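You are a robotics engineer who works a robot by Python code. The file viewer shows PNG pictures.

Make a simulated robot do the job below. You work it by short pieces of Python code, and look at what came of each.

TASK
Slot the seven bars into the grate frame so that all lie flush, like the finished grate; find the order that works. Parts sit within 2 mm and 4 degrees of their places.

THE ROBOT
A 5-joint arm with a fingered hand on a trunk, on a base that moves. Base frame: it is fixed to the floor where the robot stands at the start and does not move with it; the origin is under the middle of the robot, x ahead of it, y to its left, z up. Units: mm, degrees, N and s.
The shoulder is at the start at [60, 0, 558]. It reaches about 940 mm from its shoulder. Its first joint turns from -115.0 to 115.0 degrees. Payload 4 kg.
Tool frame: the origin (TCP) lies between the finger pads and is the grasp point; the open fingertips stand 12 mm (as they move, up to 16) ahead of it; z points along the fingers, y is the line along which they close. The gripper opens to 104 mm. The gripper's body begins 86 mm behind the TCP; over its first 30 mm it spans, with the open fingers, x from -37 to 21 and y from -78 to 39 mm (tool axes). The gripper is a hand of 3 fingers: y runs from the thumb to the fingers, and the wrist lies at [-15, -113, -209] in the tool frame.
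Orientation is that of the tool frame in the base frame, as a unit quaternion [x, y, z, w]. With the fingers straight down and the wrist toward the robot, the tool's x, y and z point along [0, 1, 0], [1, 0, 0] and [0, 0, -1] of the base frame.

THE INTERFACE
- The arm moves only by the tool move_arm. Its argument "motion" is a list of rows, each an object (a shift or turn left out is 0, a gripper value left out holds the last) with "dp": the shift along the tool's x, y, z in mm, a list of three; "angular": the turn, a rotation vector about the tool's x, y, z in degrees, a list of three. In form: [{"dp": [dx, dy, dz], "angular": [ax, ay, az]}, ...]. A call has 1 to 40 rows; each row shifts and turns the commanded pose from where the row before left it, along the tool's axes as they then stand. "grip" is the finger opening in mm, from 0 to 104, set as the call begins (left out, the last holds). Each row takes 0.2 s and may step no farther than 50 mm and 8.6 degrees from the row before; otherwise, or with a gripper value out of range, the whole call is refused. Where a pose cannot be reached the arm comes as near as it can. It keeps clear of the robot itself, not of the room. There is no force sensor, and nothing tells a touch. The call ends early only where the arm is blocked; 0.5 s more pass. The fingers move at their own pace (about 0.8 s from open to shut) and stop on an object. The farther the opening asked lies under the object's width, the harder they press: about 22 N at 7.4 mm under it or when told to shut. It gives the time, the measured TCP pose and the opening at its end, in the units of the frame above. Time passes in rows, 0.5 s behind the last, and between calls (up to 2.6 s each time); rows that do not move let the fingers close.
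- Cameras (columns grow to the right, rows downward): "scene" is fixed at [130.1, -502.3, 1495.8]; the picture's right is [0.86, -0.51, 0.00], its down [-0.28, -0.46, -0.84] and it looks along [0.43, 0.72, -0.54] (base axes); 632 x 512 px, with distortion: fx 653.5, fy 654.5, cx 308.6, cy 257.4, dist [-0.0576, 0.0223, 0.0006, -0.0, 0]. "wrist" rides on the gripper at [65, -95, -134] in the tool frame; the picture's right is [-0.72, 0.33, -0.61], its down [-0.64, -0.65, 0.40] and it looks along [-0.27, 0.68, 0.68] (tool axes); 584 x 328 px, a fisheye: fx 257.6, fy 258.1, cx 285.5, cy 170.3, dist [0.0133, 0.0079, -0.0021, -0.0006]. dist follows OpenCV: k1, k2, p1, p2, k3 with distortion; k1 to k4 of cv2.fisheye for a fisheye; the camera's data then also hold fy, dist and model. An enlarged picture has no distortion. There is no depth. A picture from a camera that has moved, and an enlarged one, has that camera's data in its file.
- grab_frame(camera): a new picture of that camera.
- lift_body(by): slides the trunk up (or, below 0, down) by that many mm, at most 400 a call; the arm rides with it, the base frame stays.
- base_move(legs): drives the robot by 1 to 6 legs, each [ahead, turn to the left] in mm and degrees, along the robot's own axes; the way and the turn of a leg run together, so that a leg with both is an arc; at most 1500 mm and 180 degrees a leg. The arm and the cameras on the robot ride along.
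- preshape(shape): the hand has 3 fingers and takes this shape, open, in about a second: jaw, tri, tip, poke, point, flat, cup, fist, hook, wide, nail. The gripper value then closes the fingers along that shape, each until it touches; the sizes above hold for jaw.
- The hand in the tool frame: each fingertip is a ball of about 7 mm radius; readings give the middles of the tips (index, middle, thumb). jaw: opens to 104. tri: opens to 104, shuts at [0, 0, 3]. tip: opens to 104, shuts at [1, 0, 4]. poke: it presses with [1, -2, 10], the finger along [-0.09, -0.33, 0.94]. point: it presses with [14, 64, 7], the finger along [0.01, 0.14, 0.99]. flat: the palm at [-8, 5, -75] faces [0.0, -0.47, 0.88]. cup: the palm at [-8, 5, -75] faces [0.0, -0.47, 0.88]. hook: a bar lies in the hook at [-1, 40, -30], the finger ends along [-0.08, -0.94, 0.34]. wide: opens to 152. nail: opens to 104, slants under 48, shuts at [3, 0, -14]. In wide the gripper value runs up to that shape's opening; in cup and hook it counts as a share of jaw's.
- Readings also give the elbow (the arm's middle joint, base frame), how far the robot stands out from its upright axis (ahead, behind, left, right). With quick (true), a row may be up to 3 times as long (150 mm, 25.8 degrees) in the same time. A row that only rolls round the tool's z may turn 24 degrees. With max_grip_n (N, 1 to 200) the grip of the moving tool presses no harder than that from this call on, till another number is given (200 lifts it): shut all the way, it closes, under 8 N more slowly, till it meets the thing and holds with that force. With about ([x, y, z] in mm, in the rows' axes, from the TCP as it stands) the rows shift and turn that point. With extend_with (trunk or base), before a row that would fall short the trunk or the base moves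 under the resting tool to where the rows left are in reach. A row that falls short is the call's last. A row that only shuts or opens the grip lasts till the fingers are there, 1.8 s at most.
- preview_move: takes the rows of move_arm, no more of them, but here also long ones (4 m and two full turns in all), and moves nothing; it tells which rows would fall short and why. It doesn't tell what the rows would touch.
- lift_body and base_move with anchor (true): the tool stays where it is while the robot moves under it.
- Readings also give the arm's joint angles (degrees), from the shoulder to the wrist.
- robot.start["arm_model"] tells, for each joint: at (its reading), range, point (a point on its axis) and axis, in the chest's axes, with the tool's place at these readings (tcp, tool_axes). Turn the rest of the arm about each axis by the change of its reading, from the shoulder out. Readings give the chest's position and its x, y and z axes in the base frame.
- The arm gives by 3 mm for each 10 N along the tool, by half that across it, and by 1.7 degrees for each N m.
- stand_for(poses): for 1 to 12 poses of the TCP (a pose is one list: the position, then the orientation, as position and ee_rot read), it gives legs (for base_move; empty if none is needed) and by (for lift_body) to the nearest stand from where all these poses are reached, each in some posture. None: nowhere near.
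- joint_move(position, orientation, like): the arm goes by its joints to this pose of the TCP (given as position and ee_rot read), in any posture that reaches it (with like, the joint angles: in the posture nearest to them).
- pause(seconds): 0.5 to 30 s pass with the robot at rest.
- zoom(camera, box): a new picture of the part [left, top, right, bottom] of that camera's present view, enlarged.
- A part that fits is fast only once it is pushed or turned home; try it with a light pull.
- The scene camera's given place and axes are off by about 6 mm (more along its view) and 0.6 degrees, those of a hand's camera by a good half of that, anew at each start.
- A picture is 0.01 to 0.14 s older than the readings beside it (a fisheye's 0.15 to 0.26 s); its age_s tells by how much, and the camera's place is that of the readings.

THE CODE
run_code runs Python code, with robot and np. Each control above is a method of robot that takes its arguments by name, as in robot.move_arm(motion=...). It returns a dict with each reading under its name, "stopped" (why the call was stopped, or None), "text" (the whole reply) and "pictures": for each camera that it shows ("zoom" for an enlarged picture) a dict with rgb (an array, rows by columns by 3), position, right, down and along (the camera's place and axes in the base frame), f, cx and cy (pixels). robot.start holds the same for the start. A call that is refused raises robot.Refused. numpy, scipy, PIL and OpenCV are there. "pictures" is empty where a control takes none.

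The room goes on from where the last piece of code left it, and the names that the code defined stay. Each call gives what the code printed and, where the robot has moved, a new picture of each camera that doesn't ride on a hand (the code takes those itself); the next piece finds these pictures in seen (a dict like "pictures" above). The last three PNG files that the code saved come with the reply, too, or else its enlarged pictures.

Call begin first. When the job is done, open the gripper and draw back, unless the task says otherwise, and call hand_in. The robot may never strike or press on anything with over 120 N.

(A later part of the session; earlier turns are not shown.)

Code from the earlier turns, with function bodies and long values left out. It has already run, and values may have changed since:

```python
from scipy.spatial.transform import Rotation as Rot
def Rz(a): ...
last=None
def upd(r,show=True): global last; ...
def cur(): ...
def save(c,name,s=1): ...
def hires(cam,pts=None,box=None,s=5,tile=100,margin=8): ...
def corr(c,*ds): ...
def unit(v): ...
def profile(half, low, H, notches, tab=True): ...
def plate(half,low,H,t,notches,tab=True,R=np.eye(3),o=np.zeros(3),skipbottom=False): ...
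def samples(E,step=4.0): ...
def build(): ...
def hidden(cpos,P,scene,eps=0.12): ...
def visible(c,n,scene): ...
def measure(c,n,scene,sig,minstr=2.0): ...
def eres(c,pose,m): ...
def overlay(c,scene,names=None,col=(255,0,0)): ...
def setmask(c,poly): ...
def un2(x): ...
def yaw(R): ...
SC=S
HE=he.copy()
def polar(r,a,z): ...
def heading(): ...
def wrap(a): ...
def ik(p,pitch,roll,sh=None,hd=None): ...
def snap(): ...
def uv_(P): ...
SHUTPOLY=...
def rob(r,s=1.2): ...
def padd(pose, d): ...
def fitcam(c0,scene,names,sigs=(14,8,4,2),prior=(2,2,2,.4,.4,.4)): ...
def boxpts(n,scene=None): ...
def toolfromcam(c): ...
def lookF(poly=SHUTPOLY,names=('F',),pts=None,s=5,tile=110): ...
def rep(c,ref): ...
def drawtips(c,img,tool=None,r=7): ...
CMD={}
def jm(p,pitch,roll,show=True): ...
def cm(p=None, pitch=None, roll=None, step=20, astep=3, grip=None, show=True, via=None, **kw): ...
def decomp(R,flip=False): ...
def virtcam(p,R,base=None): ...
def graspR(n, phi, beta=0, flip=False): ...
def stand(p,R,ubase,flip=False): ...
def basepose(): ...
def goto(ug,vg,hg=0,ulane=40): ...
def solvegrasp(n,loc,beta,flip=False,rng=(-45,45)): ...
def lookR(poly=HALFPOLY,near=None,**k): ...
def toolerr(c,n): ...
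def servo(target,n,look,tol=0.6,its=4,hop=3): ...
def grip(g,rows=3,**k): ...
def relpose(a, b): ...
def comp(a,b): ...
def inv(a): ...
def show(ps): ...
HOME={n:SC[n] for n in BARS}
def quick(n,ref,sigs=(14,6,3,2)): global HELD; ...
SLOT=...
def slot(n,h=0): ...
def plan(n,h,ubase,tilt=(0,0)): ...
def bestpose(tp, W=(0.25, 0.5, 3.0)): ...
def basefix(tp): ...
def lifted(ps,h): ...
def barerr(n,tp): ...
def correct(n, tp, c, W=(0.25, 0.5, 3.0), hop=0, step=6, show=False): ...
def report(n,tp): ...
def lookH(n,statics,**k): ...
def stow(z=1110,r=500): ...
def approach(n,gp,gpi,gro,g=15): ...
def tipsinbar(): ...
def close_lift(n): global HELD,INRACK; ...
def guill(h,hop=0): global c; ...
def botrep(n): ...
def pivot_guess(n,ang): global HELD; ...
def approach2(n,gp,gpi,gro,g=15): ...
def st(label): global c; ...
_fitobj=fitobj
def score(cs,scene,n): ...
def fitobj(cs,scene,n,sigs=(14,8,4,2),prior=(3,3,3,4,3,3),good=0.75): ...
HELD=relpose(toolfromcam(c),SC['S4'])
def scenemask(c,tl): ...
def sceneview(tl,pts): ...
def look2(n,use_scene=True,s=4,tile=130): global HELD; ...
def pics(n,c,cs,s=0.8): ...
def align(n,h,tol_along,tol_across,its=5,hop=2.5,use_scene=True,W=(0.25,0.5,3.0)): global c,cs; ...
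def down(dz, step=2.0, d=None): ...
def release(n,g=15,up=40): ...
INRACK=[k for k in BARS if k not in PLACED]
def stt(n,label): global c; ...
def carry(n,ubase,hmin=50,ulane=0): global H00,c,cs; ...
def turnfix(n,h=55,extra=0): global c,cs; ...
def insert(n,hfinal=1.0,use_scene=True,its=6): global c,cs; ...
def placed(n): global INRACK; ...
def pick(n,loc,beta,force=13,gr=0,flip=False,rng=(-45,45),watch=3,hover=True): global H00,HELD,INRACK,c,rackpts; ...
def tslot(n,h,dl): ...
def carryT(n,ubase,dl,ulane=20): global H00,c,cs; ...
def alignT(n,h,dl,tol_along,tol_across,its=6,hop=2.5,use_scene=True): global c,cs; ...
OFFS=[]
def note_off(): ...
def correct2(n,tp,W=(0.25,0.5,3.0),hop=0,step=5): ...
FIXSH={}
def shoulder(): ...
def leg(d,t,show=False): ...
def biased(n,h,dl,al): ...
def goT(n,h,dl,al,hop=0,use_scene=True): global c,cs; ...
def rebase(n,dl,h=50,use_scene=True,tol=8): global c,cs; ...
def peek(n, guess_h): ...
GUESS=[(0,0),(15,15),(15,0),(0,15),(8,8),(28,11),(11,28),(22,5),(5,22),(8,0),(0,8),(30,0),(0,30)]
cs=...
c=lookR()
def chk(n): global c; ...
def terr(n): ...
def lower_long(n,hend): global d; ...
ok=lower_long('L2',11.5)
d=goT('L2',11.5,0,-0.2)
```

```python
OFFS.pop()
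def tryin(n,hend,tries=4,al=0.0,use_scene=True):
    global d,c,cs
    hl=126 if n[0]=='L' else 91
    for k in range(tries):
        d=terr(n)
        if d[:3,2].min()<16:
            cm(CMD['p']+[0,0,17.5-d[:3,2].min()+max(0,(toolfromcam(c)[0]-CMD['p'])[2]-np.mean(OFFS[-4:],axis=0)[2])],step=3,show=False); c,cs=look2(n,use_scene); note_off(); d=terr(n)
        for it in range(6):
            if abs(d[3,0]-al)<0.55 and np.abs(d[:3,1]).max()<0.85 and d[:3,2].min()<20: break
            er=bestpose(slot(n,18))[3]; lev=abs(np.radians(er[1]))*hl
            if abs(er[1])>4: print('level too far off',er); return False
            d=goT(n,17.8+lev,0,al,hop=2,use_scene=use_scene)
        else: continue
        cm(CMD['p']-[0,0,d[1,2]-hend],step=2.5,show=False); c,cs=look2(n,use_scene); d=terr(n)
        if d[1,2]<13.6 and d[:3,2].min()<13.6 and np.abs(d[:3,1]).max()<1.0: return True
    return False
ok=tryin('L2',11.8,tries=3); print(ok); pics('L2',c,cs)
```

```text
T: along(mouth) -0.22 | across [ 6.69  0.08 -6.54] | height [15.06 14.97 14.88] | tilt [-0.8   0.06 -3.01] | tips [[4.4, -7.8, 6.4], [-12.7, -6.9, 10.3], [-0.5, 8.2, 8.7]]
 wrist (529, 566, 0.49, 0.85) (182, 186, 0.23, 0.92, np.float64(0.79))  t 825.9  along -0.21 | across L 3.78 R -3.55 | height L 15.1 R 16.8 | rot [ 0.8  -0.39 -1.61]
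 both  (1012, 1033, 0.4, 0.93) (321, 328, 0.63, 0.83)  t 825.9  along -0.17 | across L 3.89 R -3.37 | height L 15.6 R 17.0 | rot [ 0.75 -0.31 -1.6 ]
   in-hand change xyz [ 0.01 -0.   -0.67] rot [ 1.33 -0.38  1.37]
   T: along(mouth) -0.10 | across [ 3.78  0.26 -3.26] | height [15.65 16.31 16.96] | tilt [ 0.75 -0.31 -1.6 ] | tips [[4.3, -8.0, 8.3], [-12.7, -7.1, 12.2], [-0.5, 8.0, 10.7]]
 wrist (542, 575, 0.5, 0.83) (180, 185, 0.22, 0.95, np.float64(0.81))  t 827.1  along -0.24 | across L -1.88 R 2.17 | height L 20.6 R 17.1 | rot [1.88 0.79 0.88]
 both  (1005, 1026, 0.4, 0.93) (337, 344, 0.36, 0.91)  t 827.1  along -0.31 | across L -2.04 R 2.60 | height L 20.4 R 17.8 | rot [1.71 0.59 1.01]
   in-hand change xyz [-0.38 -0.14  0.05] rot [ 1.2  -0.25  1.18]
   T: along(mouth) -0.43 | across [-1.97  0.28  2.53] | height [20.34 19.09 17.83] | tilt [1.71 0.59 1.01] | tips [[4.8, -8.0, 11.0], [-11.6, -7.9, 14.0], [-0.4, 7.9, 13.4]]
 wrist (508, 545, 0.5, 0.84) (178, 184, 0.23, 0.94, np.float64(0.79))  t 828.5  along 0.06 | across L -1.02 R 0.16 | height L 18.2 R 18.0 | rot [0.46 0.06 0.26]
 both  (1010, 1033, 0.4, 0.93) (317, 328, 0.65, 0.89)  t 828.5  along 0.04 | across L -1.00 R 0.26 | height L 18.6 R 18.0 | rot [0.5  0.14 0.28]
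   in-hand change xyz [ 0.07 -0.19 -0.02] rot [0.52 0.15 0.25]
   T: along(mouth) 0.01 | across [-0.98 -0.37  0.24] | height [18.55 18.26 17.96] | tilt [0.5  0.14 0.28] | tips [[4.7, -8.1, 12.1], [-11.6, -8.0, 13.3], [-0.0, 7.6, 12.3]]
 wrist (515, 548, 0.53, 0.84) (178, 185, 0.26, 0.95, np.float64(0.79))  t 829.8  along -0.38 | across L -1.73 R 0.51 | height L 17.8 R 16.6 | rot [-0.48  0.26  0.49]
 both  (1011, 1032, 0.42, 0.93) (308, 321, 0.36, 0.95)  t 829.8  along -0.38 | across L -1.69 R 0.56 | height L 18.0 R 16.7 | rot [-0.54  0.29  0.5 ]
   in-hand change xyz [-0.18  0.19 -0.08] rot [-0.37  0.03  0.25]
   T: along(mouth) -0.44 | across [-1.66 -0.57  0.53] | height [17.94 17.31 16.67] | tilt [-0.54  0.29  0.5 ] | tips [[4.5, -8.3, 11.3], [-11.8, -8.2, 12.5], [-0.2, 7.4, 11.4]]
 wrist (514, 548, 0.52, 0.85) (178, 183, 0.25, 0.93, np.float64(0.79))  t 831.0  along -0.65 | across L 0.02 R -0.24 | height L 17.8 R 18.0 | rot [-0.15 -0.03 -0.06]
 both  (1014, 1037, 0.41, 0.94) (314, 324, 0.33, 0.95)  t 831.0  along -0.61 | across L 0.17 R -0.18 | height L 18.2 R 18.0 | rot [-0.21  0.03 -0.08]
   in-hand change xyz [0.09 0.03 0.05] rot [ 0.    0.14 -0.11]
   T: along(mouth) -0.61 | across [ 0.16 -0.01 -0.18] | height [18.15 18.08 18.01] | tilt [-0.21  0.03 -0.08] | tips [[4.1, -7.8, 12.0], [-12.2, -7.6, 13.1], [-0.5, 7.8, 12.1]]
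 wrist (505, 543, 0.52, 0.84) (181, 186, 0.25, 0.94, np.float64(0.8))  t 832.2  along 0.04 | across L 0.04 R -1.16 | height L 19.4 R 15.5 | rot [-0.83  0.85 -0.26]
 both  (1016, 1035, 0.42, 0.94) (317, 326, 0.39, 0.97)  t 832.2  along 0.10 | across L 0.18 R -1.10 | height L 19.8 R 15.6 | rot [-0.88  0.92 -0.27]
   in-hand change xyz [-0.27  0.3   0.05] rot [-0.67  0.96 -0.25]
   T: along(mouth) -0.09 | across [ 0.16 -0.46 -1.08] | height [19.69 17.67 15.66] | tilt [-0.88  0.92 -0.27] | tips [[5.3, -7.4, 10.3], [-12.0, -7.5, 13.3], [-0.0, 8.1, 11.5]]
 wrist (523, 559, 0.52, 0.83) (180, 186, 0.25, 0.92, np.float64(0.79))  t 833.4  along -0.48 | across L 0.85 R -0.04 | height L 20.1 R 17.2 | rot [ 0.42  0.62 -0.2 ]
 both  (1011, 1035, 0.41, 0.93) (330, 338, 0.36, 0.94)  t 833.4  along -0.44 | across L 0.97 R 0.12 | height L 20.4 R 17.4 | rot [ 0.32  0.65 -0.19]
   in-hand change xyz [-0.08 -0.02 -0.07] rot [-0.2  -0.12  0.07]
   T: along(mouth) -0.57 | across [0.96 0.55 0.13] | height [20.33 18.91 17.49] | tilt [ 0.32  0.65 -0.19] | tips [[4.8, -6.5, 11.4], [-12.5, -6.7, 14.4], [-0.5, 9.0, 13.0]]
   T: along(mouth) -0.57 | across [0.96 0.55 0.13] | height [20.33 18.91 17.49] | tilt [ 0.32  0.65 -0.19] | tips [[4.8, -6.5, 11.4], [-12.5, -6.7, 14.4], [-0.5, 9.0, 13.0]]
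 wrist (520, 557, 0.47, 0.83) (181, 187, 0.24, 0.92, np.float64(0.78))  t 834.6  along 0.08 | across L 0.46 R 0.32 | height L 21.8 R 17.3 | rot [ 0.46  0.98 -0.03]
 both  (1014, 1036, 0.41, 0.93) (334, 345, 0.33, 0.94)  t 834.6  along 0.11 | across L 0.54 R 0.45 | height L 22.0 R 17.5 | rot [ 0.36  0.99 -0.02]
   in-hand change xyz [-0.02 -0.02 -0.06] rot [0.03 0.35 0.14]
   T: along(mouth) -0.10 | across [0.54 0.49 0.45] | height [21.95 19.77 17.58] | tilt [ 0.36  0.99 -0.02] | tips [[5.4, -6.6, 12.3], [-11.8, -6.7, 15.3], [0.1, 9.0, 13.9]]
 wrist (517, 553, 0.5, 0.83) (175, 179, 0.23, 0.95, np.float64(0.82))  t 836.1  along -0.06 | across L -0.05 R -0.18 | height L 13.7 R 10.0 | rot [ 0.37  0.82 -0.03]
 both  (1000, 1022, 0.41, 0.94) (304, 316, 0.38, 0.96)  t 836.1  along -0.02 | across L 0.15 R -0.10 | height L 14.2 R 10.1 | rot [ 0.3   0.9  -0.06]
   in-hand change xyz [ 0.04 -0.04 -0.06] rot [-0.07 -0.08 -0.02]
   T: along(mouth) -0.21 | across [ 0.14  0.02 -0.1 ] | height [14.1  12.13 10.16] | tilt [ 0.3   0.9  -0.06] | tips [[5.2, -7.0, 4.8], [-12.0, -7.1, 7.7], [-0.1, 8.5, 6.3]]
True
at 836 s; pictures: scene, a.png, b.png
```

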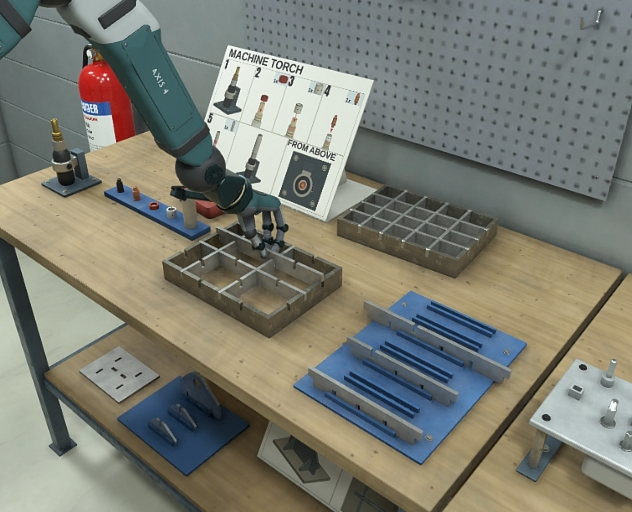

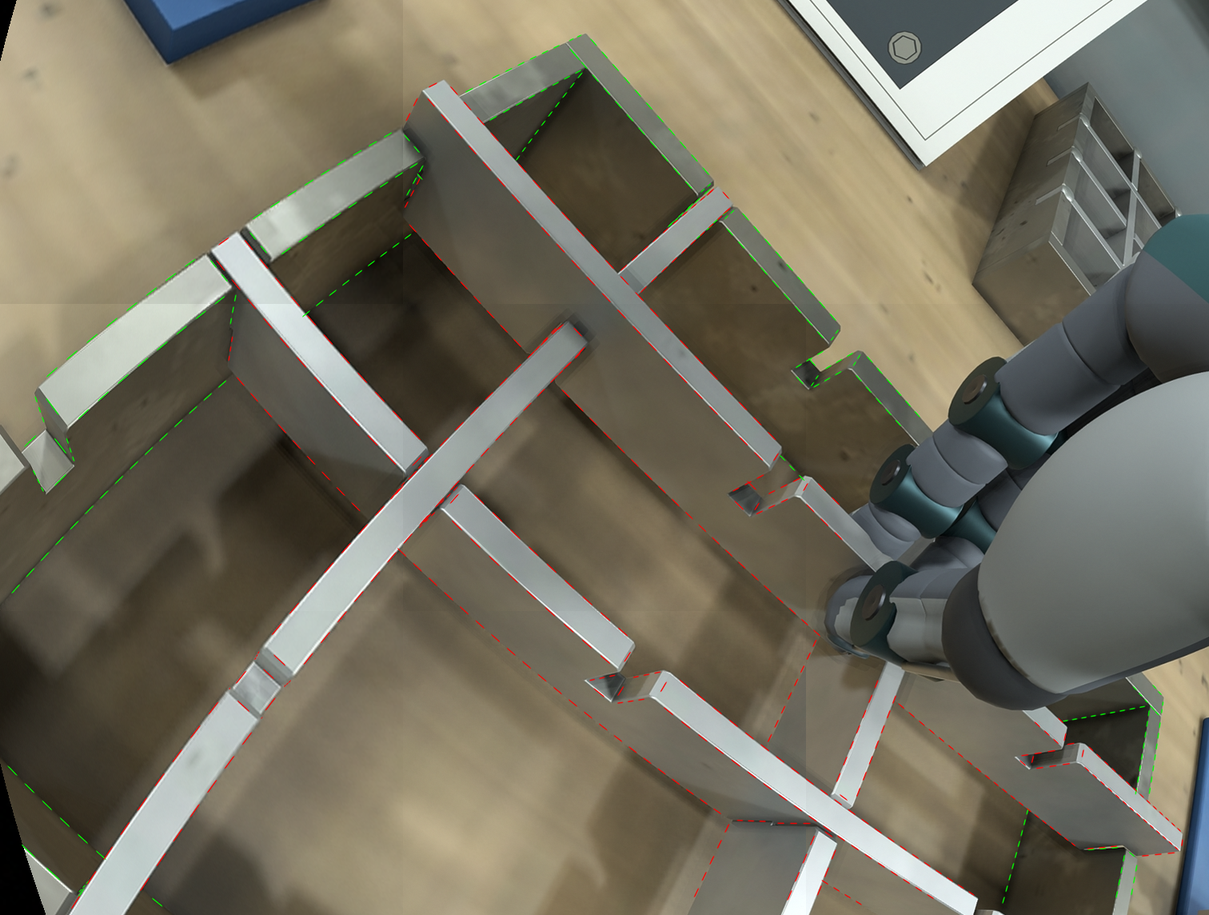

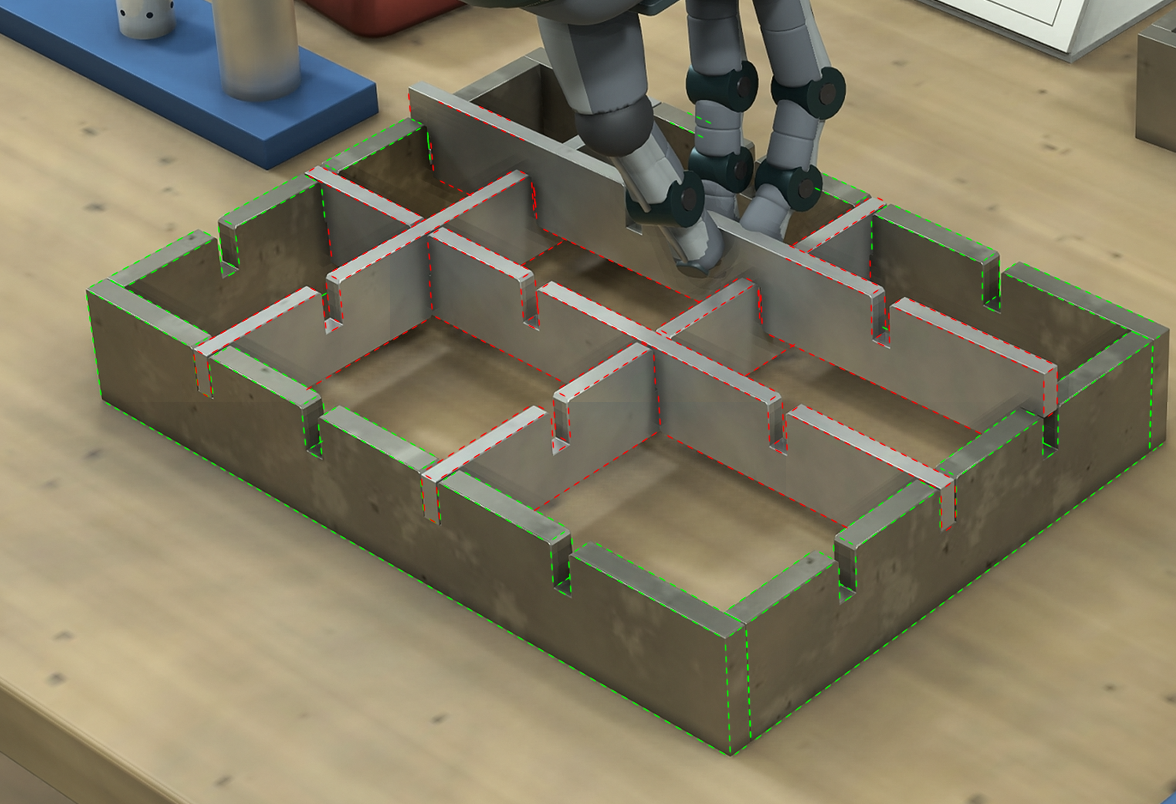

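```python
down(1.2)
upd(robot.move_arm(motion=[{'dp':[0,0,0]}]*5,max_grip_n=1.5)); print(last['fingertips'])
c,cs=peek('L2',GUESS)
grip(15,3); cm(CMD['p']+[0,0,40],step=8,show=False)
c,cs=peek('L2',GUESS); pics('L2',c,cs)
```

```text
t 837.7 pos [566.4, 396.8, 869.2] grip 0.0 q [8.7, 51.0, 105.5, -17.4, -12.1] base [-68.3, 254.7, 19.9] chest [-67.7, 253.6, 1197.8] stop None
[[6.0, 5.9, 5.1], [-10.6, 5.4, 4.0], [0.3, -11.7, 3.1]]
 peek 0.82 (288, 295, 0.21, 0.95)  t 838.2  along -0.29 | across L -0.00 R -0.42 | height L 12.9 R 7.1 | rot [-2.73  1.28 -0.06]
t 839.6 pos [565.2, 397.4, 868.5] grip 15.4 q [8.7, 51.1, 105.4, -17.4, -12.0] base [-68.3, 254.7, 19.9] chest [-67.8, 253.4, 1197.8] stop None
  tips [[6.1, 15.0, 4.4], [-10.3, 15.8, 3.2], [-0.3, -15.5, 3.3]]
 peek 0.82 (380, 390, 0.21, 0.95)  t 841.6  along -0.21 | across L -0.37 R -0.26 | height L -0.2 R -0.2 | rot [-0.72  0.01  0.02]
at 842 s; pictures: scene, a.png, b.png
```

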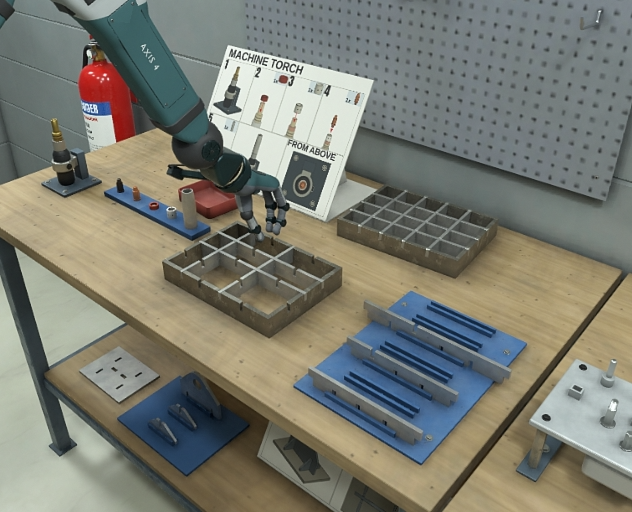

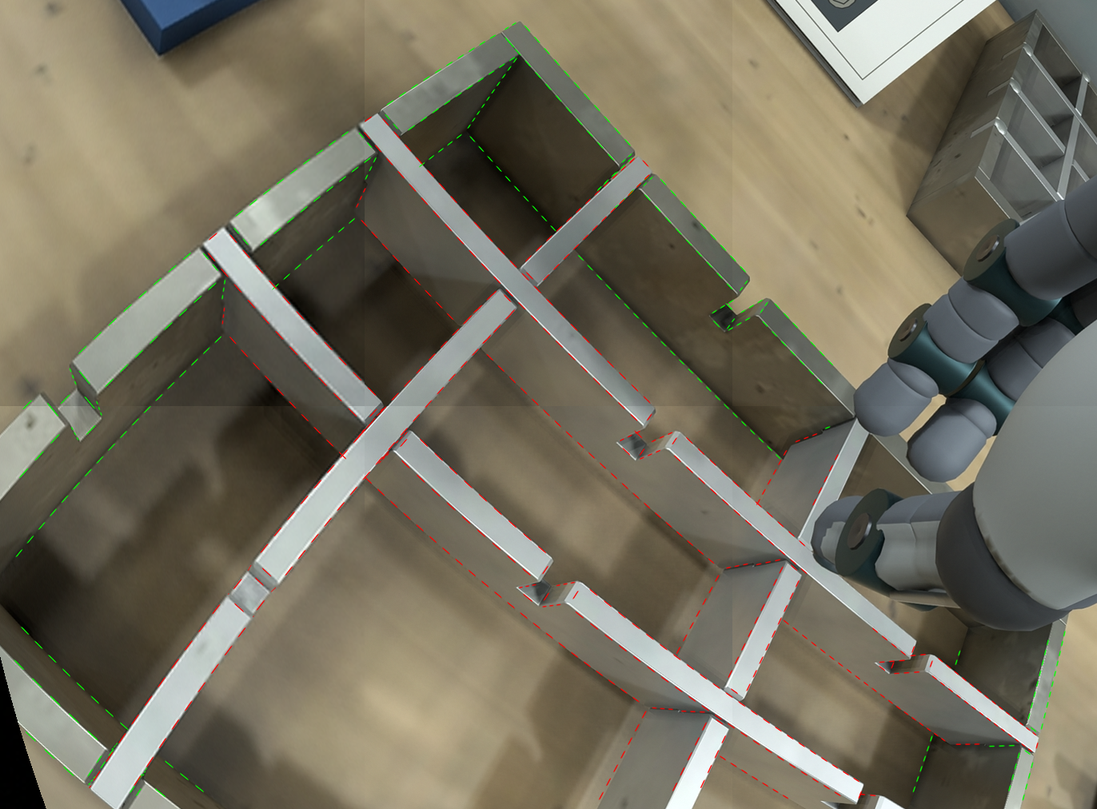

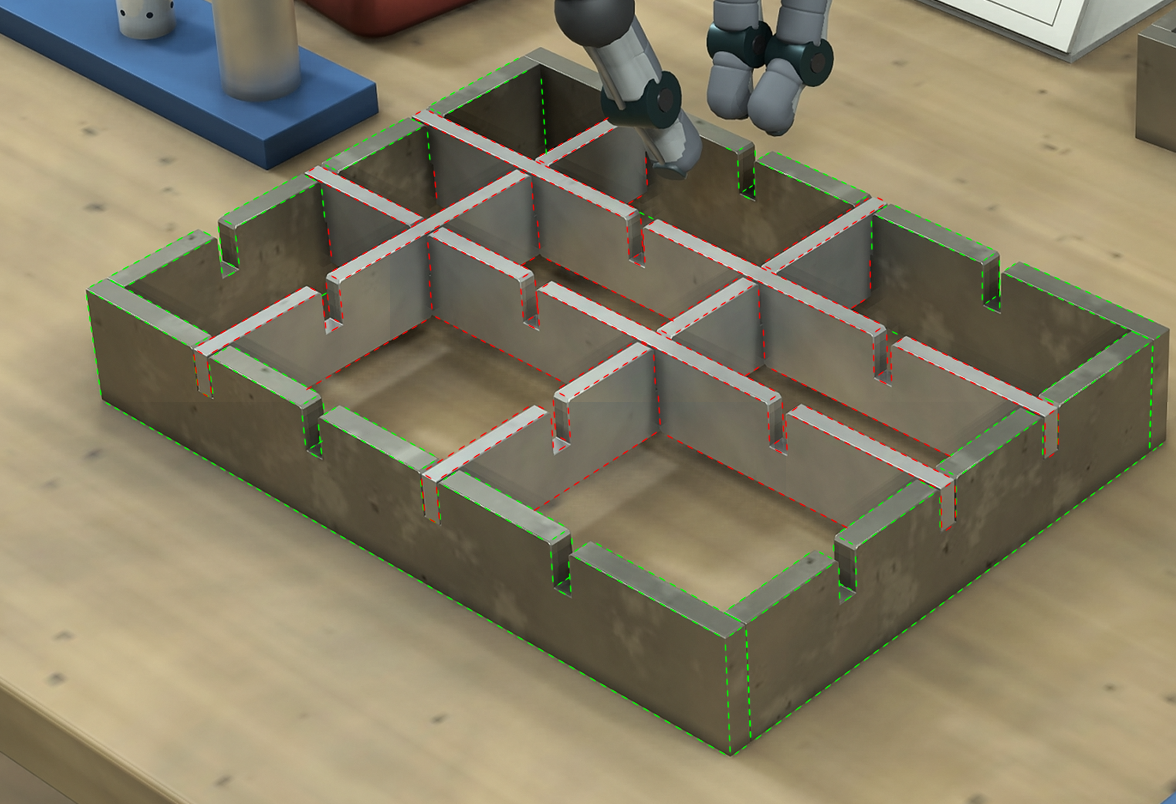

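```python
placed('L2')
cm([CMD['p'][0],CMD['p'][1],1090],step=20,show=False)
cm(polar(480,heading()-10,1100),143,0,step=25,astep=4,show=False)
upd(robot.lift_body(by=-40)); FIXSH['list']=[]
R=graspR('S3',-28,3); p=SC['S3'][0]+SC['S3'][1]@[-0.6,0.5,-5.6]; v=stand(p,R,20)[0]; print(v)
goto(20,v,0,ulane=-20)
gp,gpi,gro=solvegrasp('S3',[-0.6,0.5,-5.6],3)
jm(gp+[0,0,170],gpi,gro,False); cm(gp+[0,0,40],grip=15,show=False); upd(robot.pause(seconds=0.5),False)
c=lookR(); print(c['fit'],toolerr(c,'S3'))
save(drawtips(c,overlay(c,SC,INRACK+['F'])),'a.png',0.7)
```

```text
t 846.5 pos [462.6, 358.7, 1059.1] grip 15.1 q [11.7, 8.3, 126.0, 8.6, 0.0] base [-68.3, 254.7, 19.9] chest [-67.1, 256.0, 1161.2] stop None
142.7655178274279
  lane [-21.4 140.7 -91. ]
base at [ 19.6 139.4  -1. ]
phi -27.6 az -28.8 pitch 132.8 roll -39.1 (array([ 27.89,  54.26, 100.  , -21.48, -39.06]), np.True_) [array([ -4.5,  10.2, -11.6]), array([11.2, 10.7, -4. ]), array([  0.4, -10.9,  -8.9])]
(307, 309, 0.43, 0.83) (array([ 0.18, -2.14,  1.67]), array([-0.08, -0.15,  0.01]))
at 863 s; pictures: scene, a.png
```

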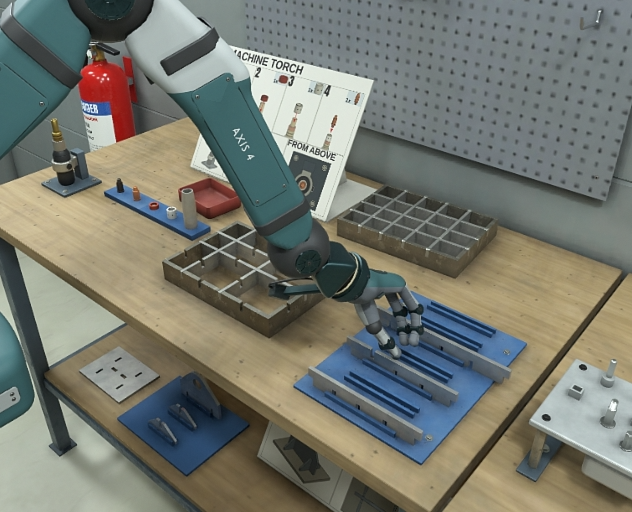

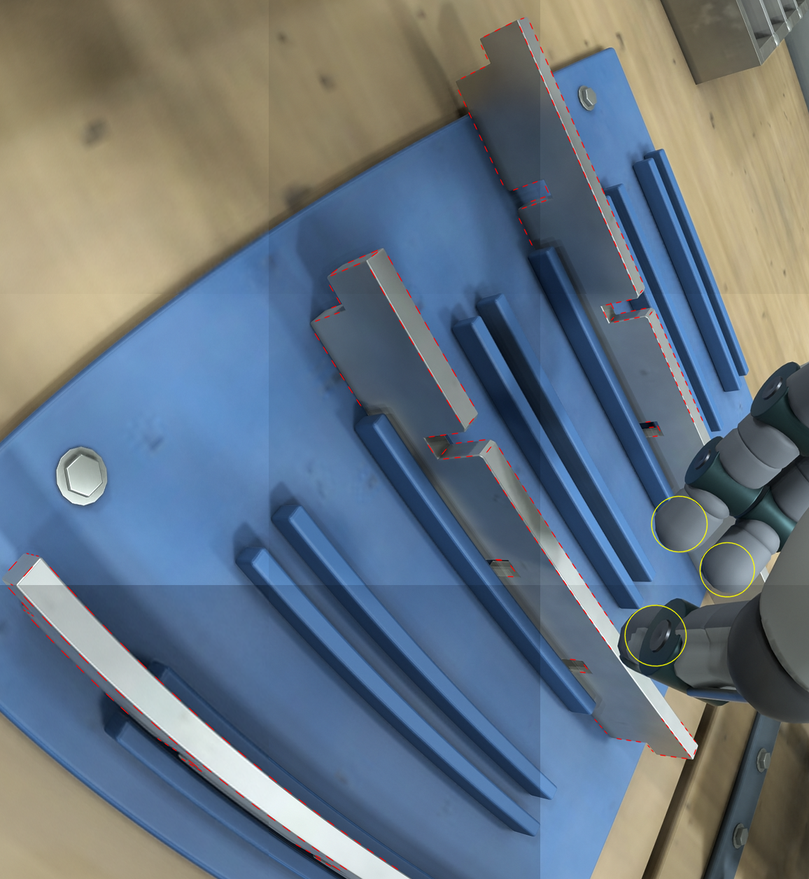

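```python
pick('S3',[-0.8,0.5,-5.8],3,force=10,gr=0,watch=2,hover=False)
def biascheck(n):
    upd(robot.pause(seconds=0.5),False)
    pts=np.vstack([boxpts(n)]+[boxpts(k) for k in INRACK]); SC[n]=comp(cur(),HELD)
    c=hires('wrist',pts,s=4,tile=130); setmask(c,SHUTPOLY); c=corr(c,HE); c['fl']=c['rgb'].astype(np.float32)
    SC[n]=comp(toolfromcam(c),HELD)
    if INRACK: c=fitcam(c,SC,INRACK+['F']); SC[n]=comp(toolfromcam(c),HELD)
    SC[n],info=fitobj([c],SC,n); p1=SC[n]
    cs=sceneview(toolfromcam(c),pts); cs=fitcam(cs,SC,INRACK+['F'],sigs=(3,2),prior=(1,1,1,.05,.05,.05))
    SC[n],info2=_fitobj([c,cs],SC,n,(4,2)); print(c['fit'],info,cs['fit'],info2[:4]); print('both vs wrist',show(relpose(p1,SC[n])))
    return c,cs
c,cs=biascheck('S3'); save(overlay(cs,SC,['S3']+INRACK),'b.png')
plan('S3',20,120,(0,-5))
```

```text
phi -27.6 az -28.9 pitch 132.7 roll -39.2 (array([ 27.96,  54.38,  99.94, -21.58, -39.16]), np.True_) [array([ -4.7,  10.2, -11.8]), array([11. , 10.7, -4.2]), array([  0.2, -10.9,  -9.1])]
  bar vs model xyz [0.01 0.01 0.  ] rot [-0.02  0.   -0.02] (110, 112, 0.24, 0.9, np.float64(0.75))
phi -27.6 az -28.9 pitch 132.7 roll -39.1 (array([ 27.96,  54.38,  99.94, -21.56, -39.14]), np.True_) [array([ -4.7,  10.2, -11.8]), array([11. , 10.7, -4.2]), array([  0.2, -10.9,  -9.1])]
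  hover err (array([ 0.03, -1.47,  1.19]), array([-0.09, -0.05, -0.01])) (268, 270, 0.52, 0.83)
  err in bar axes [-0.8  -0.32 -0.24] (232, 235, 0.58, 0.84)
  err in bar axes [ 0.26  0.9  -0.32] (233, 235, 0.55, 0.83)
  err in bar axes [ 0.52  0.1  -0.03] (233, 234, 0.58, 0.82)
t 872.3 pos [600.0, 47.3, 849.6] grip 2.5 q [28.0, 48.1, 112.2, -27.5, -39.2] base [-25.9, 139.8, 17.9] chest [-27.0, 139.5, 1160.3] stop None
  tips [[5.9, 8.1, 4.1], [-11.0, 7.8, 4.1], [-0.3, -9.4, 2.9]]
t 873.4 pos [600.1, 46.5, 849.9] grip 4.0 q [28.0, 48.2, 112.1, -27.5, -39.2] base [-25.9, 139.8, 17.9] chest [-26.9, 139.5, 1160.3] stop None
  in-hand change xyz [-0.5   0.03  0.63] rot [ 0.52  0.1  -0.21] (92, 99, 0.13, 0.95, np.float64(0.76)) (151, 151, 0.61, 0.87)
closed xyz [-0.4   0.02  0.7 ] rot [ 0.32  0.04 -0.24]
  tips in bar [[-3.7, 8.4, -11.4], [11.7, 8.6, -4.7], [2.1, -8.7, -9.2]] open 4.0
  in-hand change xyz [-0.07 -0.01 -0.29] rot [ 0.72 -0.56  0.2 ] (106, 106, 0.2, 0.96, np.float64(0.86)) (158, 158, 0.57, 0.86)
up5 xyz [-0.31  0.48  4.97] rot [ 1.09 -0.55 -0.01]
  tips in bar [[-3.7, 8.3, -11.2], [11.7, 8.5, -4.6], [2.1, -8.9, -8.8]] open 4.0
  in-hand change xyz [-0.03  0.02 -0.02] rot [ 0.15 -0.07 -0.82] (135, 135, 0.21, 0.97, np.float64(0.83)) (164, 165, 0.45, 0.85)
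up14 xyz [-1.59 -0.14 14.9 ] rot [ 1.27 -0.57 -0.8 ]
  tips in bar [[-3.8, 8.2, -11.2], [11.2, 8.3, -3.5], [2.2, -8.9, -8.8]] open 4.0
884.4 xyz [ 0.04  0.04 -0.03] rot [-0.03 -0.01 -0.05] (0.21, 0.97) [[5.7, 7.8, 2.9], [-11.2, 7.5, 2.9], [-0.3, -9.4, 2.9]] 4.0
890.4 xyz [ 0.   -0.34 -0.05] rot [ 0.87 -0.68 -0.64] (0.2, 0.97) [[5.7, 7.8, 2.9], [-11.3, 7.0, 3.4], [-0.3, -9.4, 2.9]] 3.5
  in-hand change xyz [-0.04 -0.06  0.03] rot [ 0.05 -0.    0.  ] (135, 135, 0.22, 0.97, np.float64(0.83)) (163, 164, 0.45, 0.85)
end xyz [-1.61 -0.54 14.78] rot [ 2.19 -1.26 -1.45]
  tips in bar [[-4.0, 8.3, -11.3], [11.5, 8.3, -4.2], [2.2, -8.6, -8.7]] open 3.5
(161, 162, 0.46, 0.83) (135, 135, 0.29, 0.93, np.float64(0.78)) (250, 253, 0.15, 0.94) (219, 224, 0.79, 0.94)
both vs wrist xyz [ 0.04 -0.07 -0.1 ] rot [ 0.13  0.07 -0.06]
stand u 120 v -584.7 az 58.90 pitch 133.0 roll -45.4 [-58.9   92.99  10.18  29.8  -45.36] True reach 695
at 891 s; pictures: scene, a.png, b.png
```

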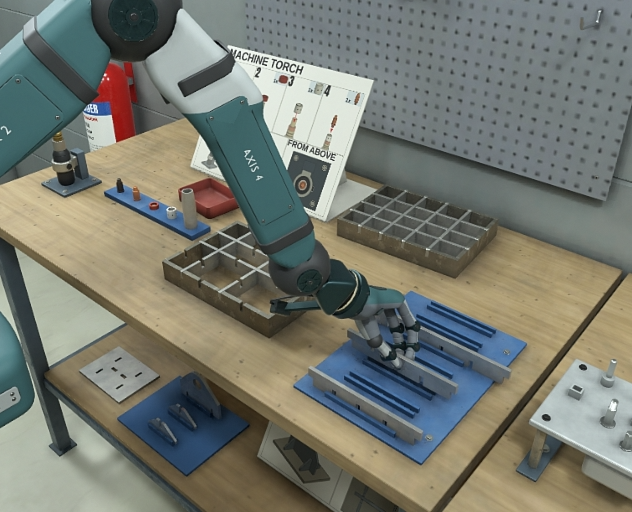

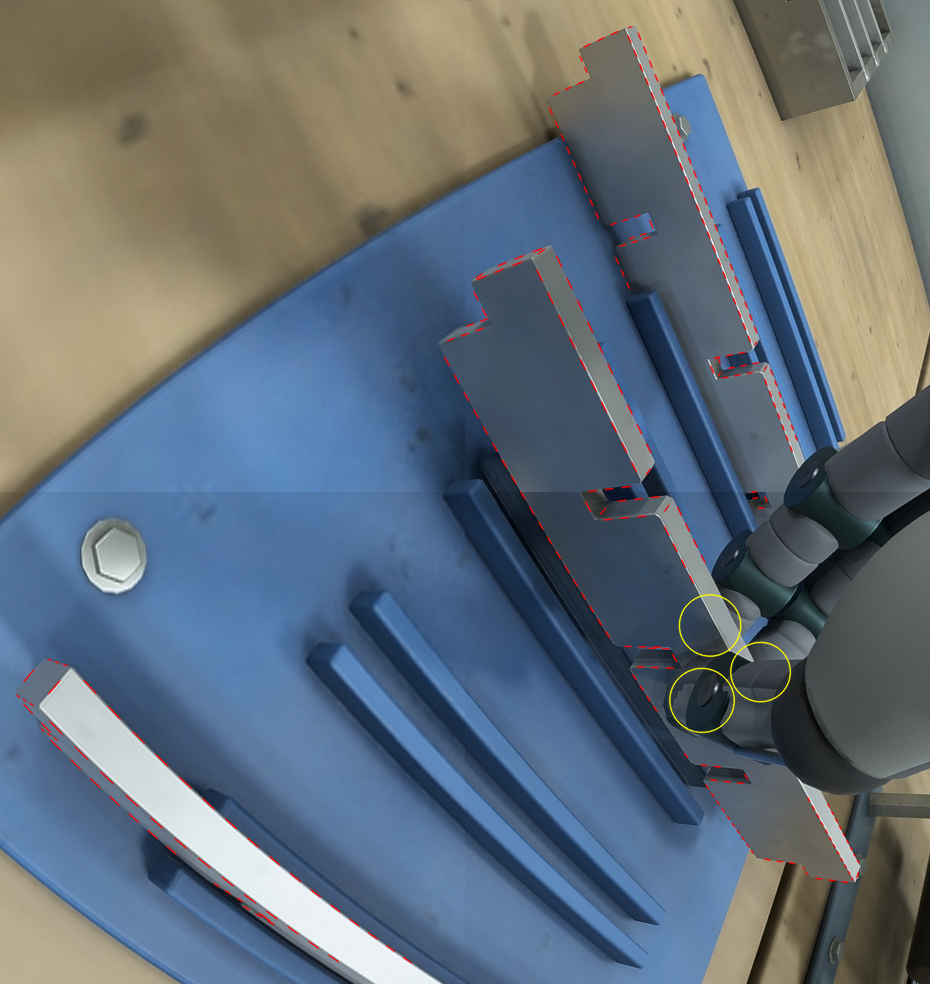

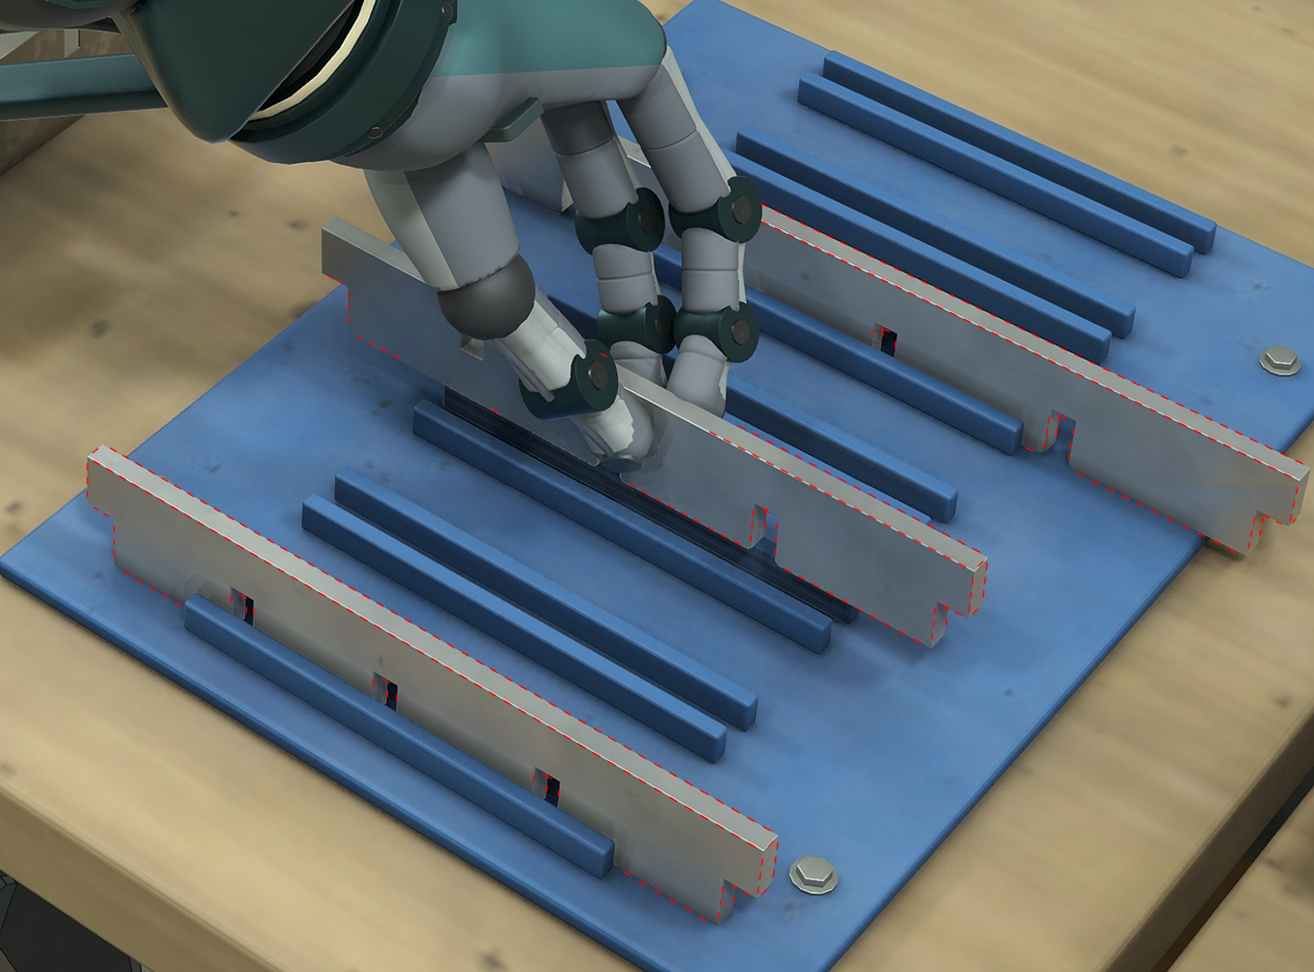

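```python
def putback(n):
    global c,INRACK
    REF=HOME[n]
    stt(n,'pb'); OFFS.clear(); note_off()
    for h in(13,12):
        correct2(n,lifted(REF,h+abs(np.radians(bestpose(lifted(REF,12))[3][1]))*60),hop=2); stt(n,'pb'); note_off(); d,r=report(n,REF)
        if np.abs(d[:,1]).max()<0.7: break
    if np.abs(d[:,1]).max()>1.1: return False
    cm(CMD['p']-[0,0,d[1,2]-1.0],step=3,show=False); stt(n,'pb'); d,r=report(n,REF)
    if d[1,2]>4: return False
    grip(15,4); cm(CMD['p']+[0,0,45],step=8,show=False); upd(robot.pause(seconds=0.5),False)
    SC[n]=(np.r_[SC[n][0][:2],REF[0][2]],Rz(yaw(SC[n][1]))); c=lookR(near=INRACK+[n])
    ps,info=fitobj([c],SC,n,prior=(3,2,.1,.3,.05,2)); print(show(relpose(REF,ps)),info); SC[n]=HOME[n]=(ps[0],Rz(yaw(ps[1]))); INRACK.append(n)
    return True
ok=putback('S3'); print(ok)
if ok:
    leg(75,0)
    gp,gpi,gro=solvegrasp('S3',[-2.6,0.5,-6.0],2); jm(gp+[0,0,60],gpi,gro,False)
save(overlay(c,SC,INRACK),'a.png',0.7)
```

```text
in-hand change xyz [-0.02 -0.02  0.02] rot [ 0.01 -0.    0.  ] (135, 135, 0.23, 0.97, np.float64(0.83)) (163, 164, 0.44, 0.9)
pb xyz [-1.64 -0.58 14.79] rot [ 2.2  -1.26 -1.45]
  tips in bar [[-4.0, 8.4, -11.3], [11.5, 8.3, -4.2], [2.3, -8.6, -8.7]] open 3.5
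  in-hand change xyz [ 0.28 -0.11  0.04] rot [-0.03  0.57  0.19] (133, 134, 0.2, 0.97, np.float64(0.83)) (172, 175, 0.46, 0.86)
pb xyz [ 0.31  0.15 13.79] rot [-1.33 -0.18  0.06]
  tips in bar [[-4.1, 7.1, -11.4], [10.8, 8.3, -4.4], [2.0, -8.5, -8.7]] open 3.2
  t 893.3  along 0.36 | across L -0.29 R -0.09 | height L 13.5 R 14.1 | rot [-1.33 -0.18  0.06]
  in-hand change xyz [ 0.09  0.04 -0.03] rot [ 0.7   0.16 -0.07] (98, 100, 0.24, 0.97, np.float64(0.81)) (157, 159, 0.45, 0.85)
pb xyz [0.54 0.46 0.73] rot [-0.64 -0.04 -0.02]
  tips in bar [[-4.2, 6.9, -11.5], [10.7, 8.3, -4.4], [2.0, -8.6, -8.6]] open 3.0
  t 895.2  along 0.55 | across L 0.33 R 0.26 | height L 0.7 R 0.8 | rot [-0.64 -0.04 -0.02]
t 897.0 pos [599.5, 46.3, 850.2] grip 13.6 q [27.9, 47.8, 110.2, -21.9, -41.0] base [-25.9, 139.8, 17.9] chest [-27.0, 139.5, 1160.3] stop None
  tips [[5.9, 14.1, 3.5], [-10.6, 13.1, 4.0], [-0.2, -15.1, 3.2]]
xyz [0.92 0.02 0.01] rot [ 0.02 -0.    0.28] (121, 123, 0.39, 0.91, np.float64(0.7))
True
phi -31.5 az -32.6 pitch 131.5 roll -44.2 (array([ 31.6 ,  50.68, 113.68, -32.86, -44.24]), np.True_) [array([ -6. ,  10.1, -12.4]), array([ 9.2, 10.7, -3.8]), array([ -1.5, -11. ,  -9.1])]
at 902 s; pictures: scene, a.png
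```

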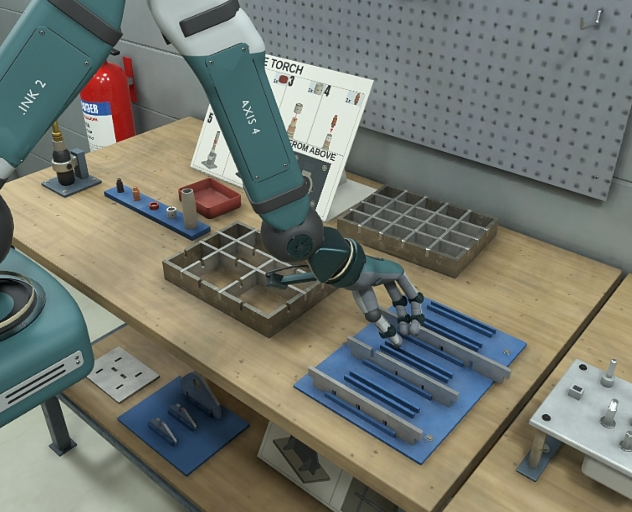

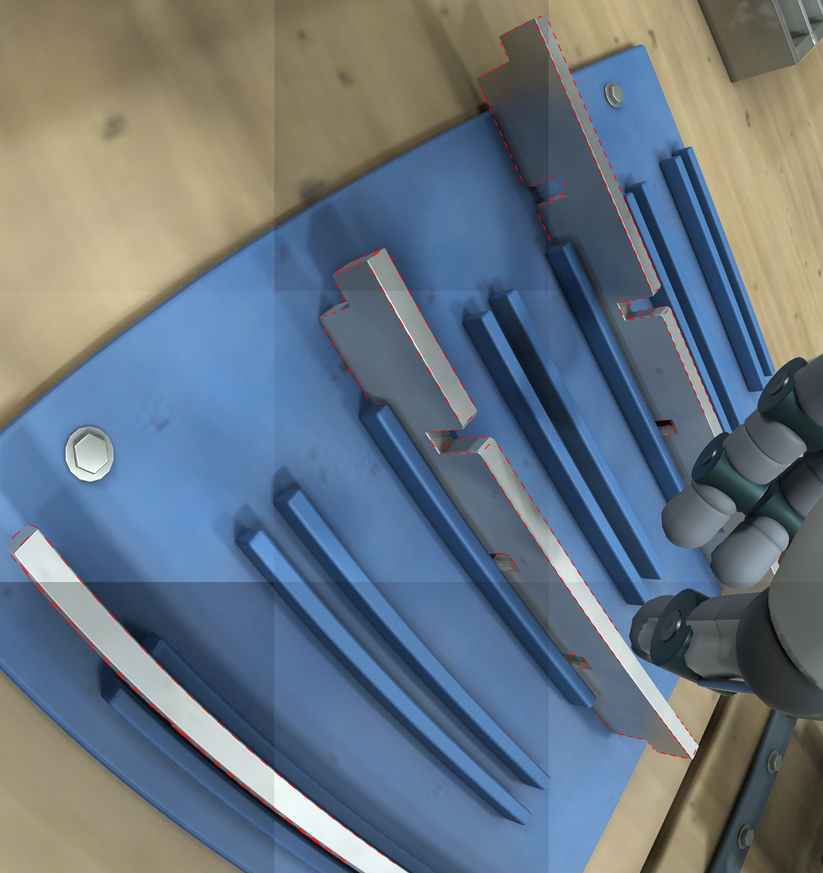

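```python
pick('S3',[-2.2,0.5,-6.0],2,force=10,gr=0,watch=2,hover=False)
plan('S3',20,120,(0,-5)); plan('S3',20,100,(0,-5))
```

```text
phi -31.5 az -32.5 pitch 131.5 roll -44.2 (array([ 31.57,  50.7 , 113.56, -32.73, -44.19]), np.True_) [array([ -5.6,  10.1, -12.4]), array([ 9.6, 10.7, -3.8]), array([ -1.1, -11. ,  -9.1])]
  bar vs model xyz [ 0.01 -0.05  0.01] rot [ 0.01 -0.01 -0.06] (109, 111, 0.42, 0.9, np.float64(0.66))
phi -31.4 az -32.5 pitch 131.6 roll -44.1 (array([ 31.55,  50.69, 113.5 , -32.61, -44.08]), np.True_) [array([ -5.6,  10.1, -12.4]), array([ 9.6, 10.7, -3.8]), array([ -1.1, -11. ,  -9.1])]
  hover err (array([ 0.  , -1.08,  0.11]), array([-0.13, -0.07, -0.03])) (264, 267, 0.5, 0.86)
  err in bar axes [0.36 0.42 0.54] (231, 233, 0.67, 0.83)
t 908.5 pos [600.1, 47.9, 850.9] grip 0.6 q [31.5, 44.4, 125.6, -38.4, -44.1] base [42.2, 164.5, 18.2] chest [45.4, 162.1, 1160.4] stop None
  tips [[6.3, 8.3, 3.6], [-10.4, 8.2, 3.6], [-0.1, -9.2, 3.3]]
t 909.6 pos [600.2, 47.9, 850.7] grip 1.8 q [31.5, 44.4, 125.6, -38.4, -44.1] base [42.2, 164.5, 18.2] chest [45.5, 162.1, 1160.4] stop None
  in-hand change xyz [-0.34  0.23  0.52] rot [ 0.76 -0.02 -0.43] (96, 98, 0.22, 0.95, np.float64(0.79)) (154, 154, 0.55, 0.89)
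closed xyz [-0.32  0.2   0.66] rot [ 0.7  -0.11 -0.46]
  tips in bar [[-4.8, 7.8, -12.0], [9.0, 9.0, -3.5], [0.5, -8.5, -8.9]] open 1.8
  in-hand change xyz [ 0.07  0.04 -0.38] rot [ 0.06 -0.67  0.21] (104, 105, 0.18, 0.98, np.float64(0.85)) (159, 159, 0.62, 0.87)
up5 xyz [-0.1   0.76  4.34] rot [ 0.82 -0.76 -0.24]
  tips in bar [[-4.9, 7.8, -11.5], [9.0, 9.0, -3.3], [0.3, -8.6, -8.5]] open 0.7
  in-hand change xyz [ 0.04  0.07 -0.08] rot [ 0.3  -0.15 -0.47] (135, 136, 0.1, 0.96, np.float64(0.86)) (167, 169, 0.47, 0.85)
up14 xyz [-0.46  0.9  15.22] rot [ 1.19 -0.87 -0.68]
  tips in bar [[-5.3, 7.8, -11.5], [8.8, 8.9, -3.3], [0.3, -8.7, -8.4]] open 0.7
920.3 xyz [-0.    0.03  0.03] rot [-0.95  0.23  0.79] (0.16, 0.97) [[6.0, 7.5, 4.2], [-10.4, 8.2, 3.6], [-1.6, -9.0, 2.1]] 0.8
926.3 xyz [-0.09  0.01 -0.25] rot [-0.36  0.11  0.6 ] (0.18, 0.97) [[6.0, 7.5, 4.2], [-10.4, 8.2, 3.6], [0.3, -9.1, 2.4]] 0.2
  in-hand change xyz [-0.03 -0.04  0.03] rot [0.03 0.01 0.01] (133, 133, 0.18, 0.96, np.float64(0.86)) (167, 169, 0.48, 0.85)
end xyz [-0.59  0.82 14.99] rot [ 0.83 -0.77 -0.07]
  tips in bar [[-4.7, 8.1, -11.9], [9.1, 8.9, -3.0], [-0.4, -8.5, -7.6]] open 0.2
stand u 120 v -467.4 az 54.49 pitch 129.9 roll -49.4 [-54.49  67.33  64.79  -2.23 -49.43] True reach 589
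stand u 100 v -495.4 az 54.49 pitch 129.9 roll -49.4 [-54.49  72.56  53.51   3.83 -49.43] True reach 623
at 927 s; pictures: scene, a.png
```

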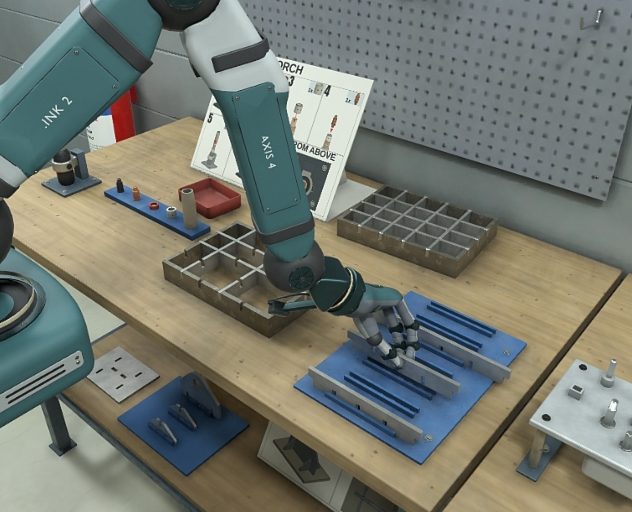

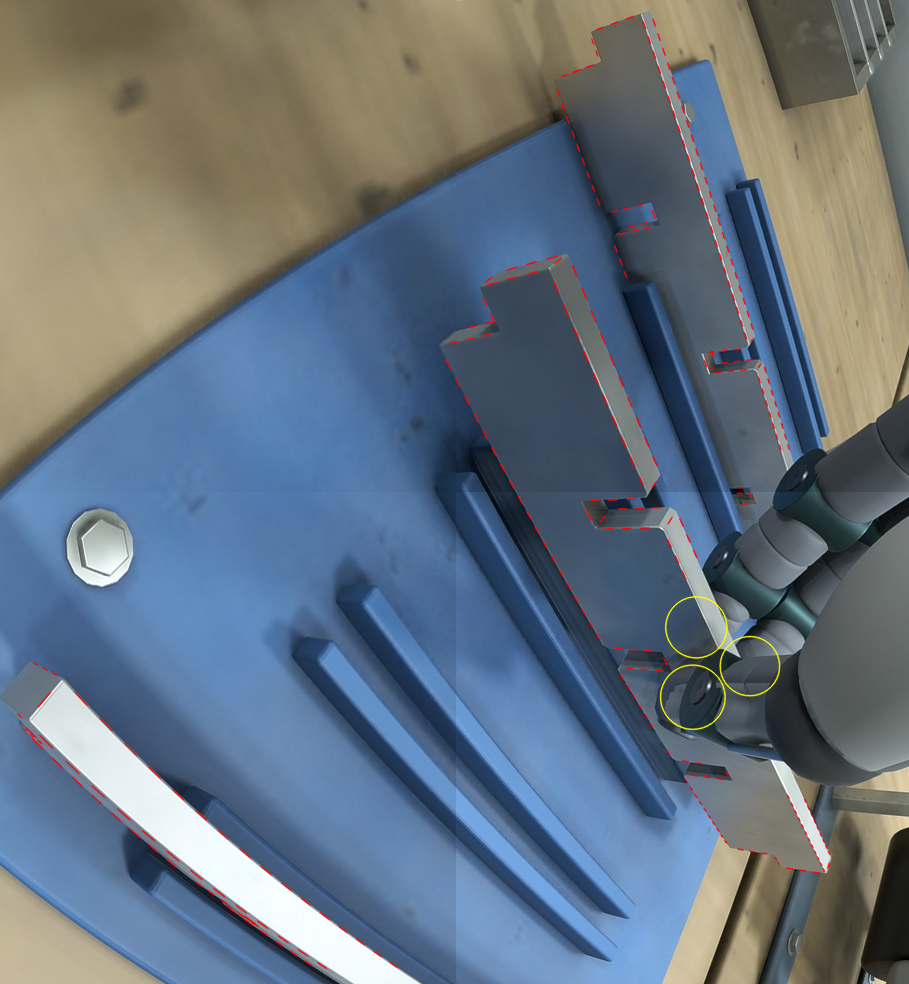

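```python
USE_SCENE=False
_look2=look2
def look2(n,use_scene=True,**k): return _look2(n,use_scene and USE_SCENE,**k)
carryT('S3',110,-5); tipsinbar()
```

```text
933.0 xyz [-0.13 -0.33 -0.05] rot [ 0.78 -0.31 -0.19] (0.24, 0.97) [[6.0, 7.5, 4.2], [-10.4, 8.2, 3.6], [0.3, -9.1, 2.4]] 0.5
stand u 110 v -479.5 az 54.43 pitch 130.7 roll -49.7 [-54.43  69.73  59.11   1.88 -49.72] True reach 607
  lane [   7.9 -473.6  -91.2]
base at [ 111.  -472.2    0.1]
948.7 xyz [ 0.34  0.18 -0.07] rot [ 0.36 -0.35 -0.58] (0.22, 0.96) [[6.0, 7.5, 4.2], [-11.0, 6.5, 4.1], [0.6, -8.2, 3.8]] 0.8
  tips in bar [[-5.2, 7.8, -11.8], [9.4, 7.1, -3.1], [-0.3, -7.8, -8.9]] open 0.8
basefix -9.802661430416249 11.975891372287975
(np.float64(-9.802661430416249), np.float64(11.975891372287975)) [-0.87 -0.25 -0.01] (array([-54.24,  48.87,  62.25,  19.87, -50.31]), np.True_) (array([-54.24,  68.33,  61.83,   0.82, -50.31]), np.True_)
 wrist (1023, 1047, 0.43, 0.91) (134, 138, 0.37, 0.86, np.float64(0.68))  t 954.0  along -0.35 | across L 0.74 R -0.05 | height L 50.5 R 68.0 | rot [-1.55 -5.27 -0.31]
   in-hand change xyz [ 0.68  0.33 -0.61] rot [-0.44 -0.04 -0.29]
(np.float64(-16.887968744697805), np.float64(20.49313387338346)) (array([545.06, 318.06, 876.42]), np.float64(131.0924790461084), np.float64(-50.6412597489861), array([-1.52, -0.44, -0.02]))
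  tips in bar [[-5.9, 7.5, -11.1], [8.7, 6.8, -2.5], [-1.0, -8.1, -8.3]] open 0.8
at 954 s; pictures: scene, a.png
```

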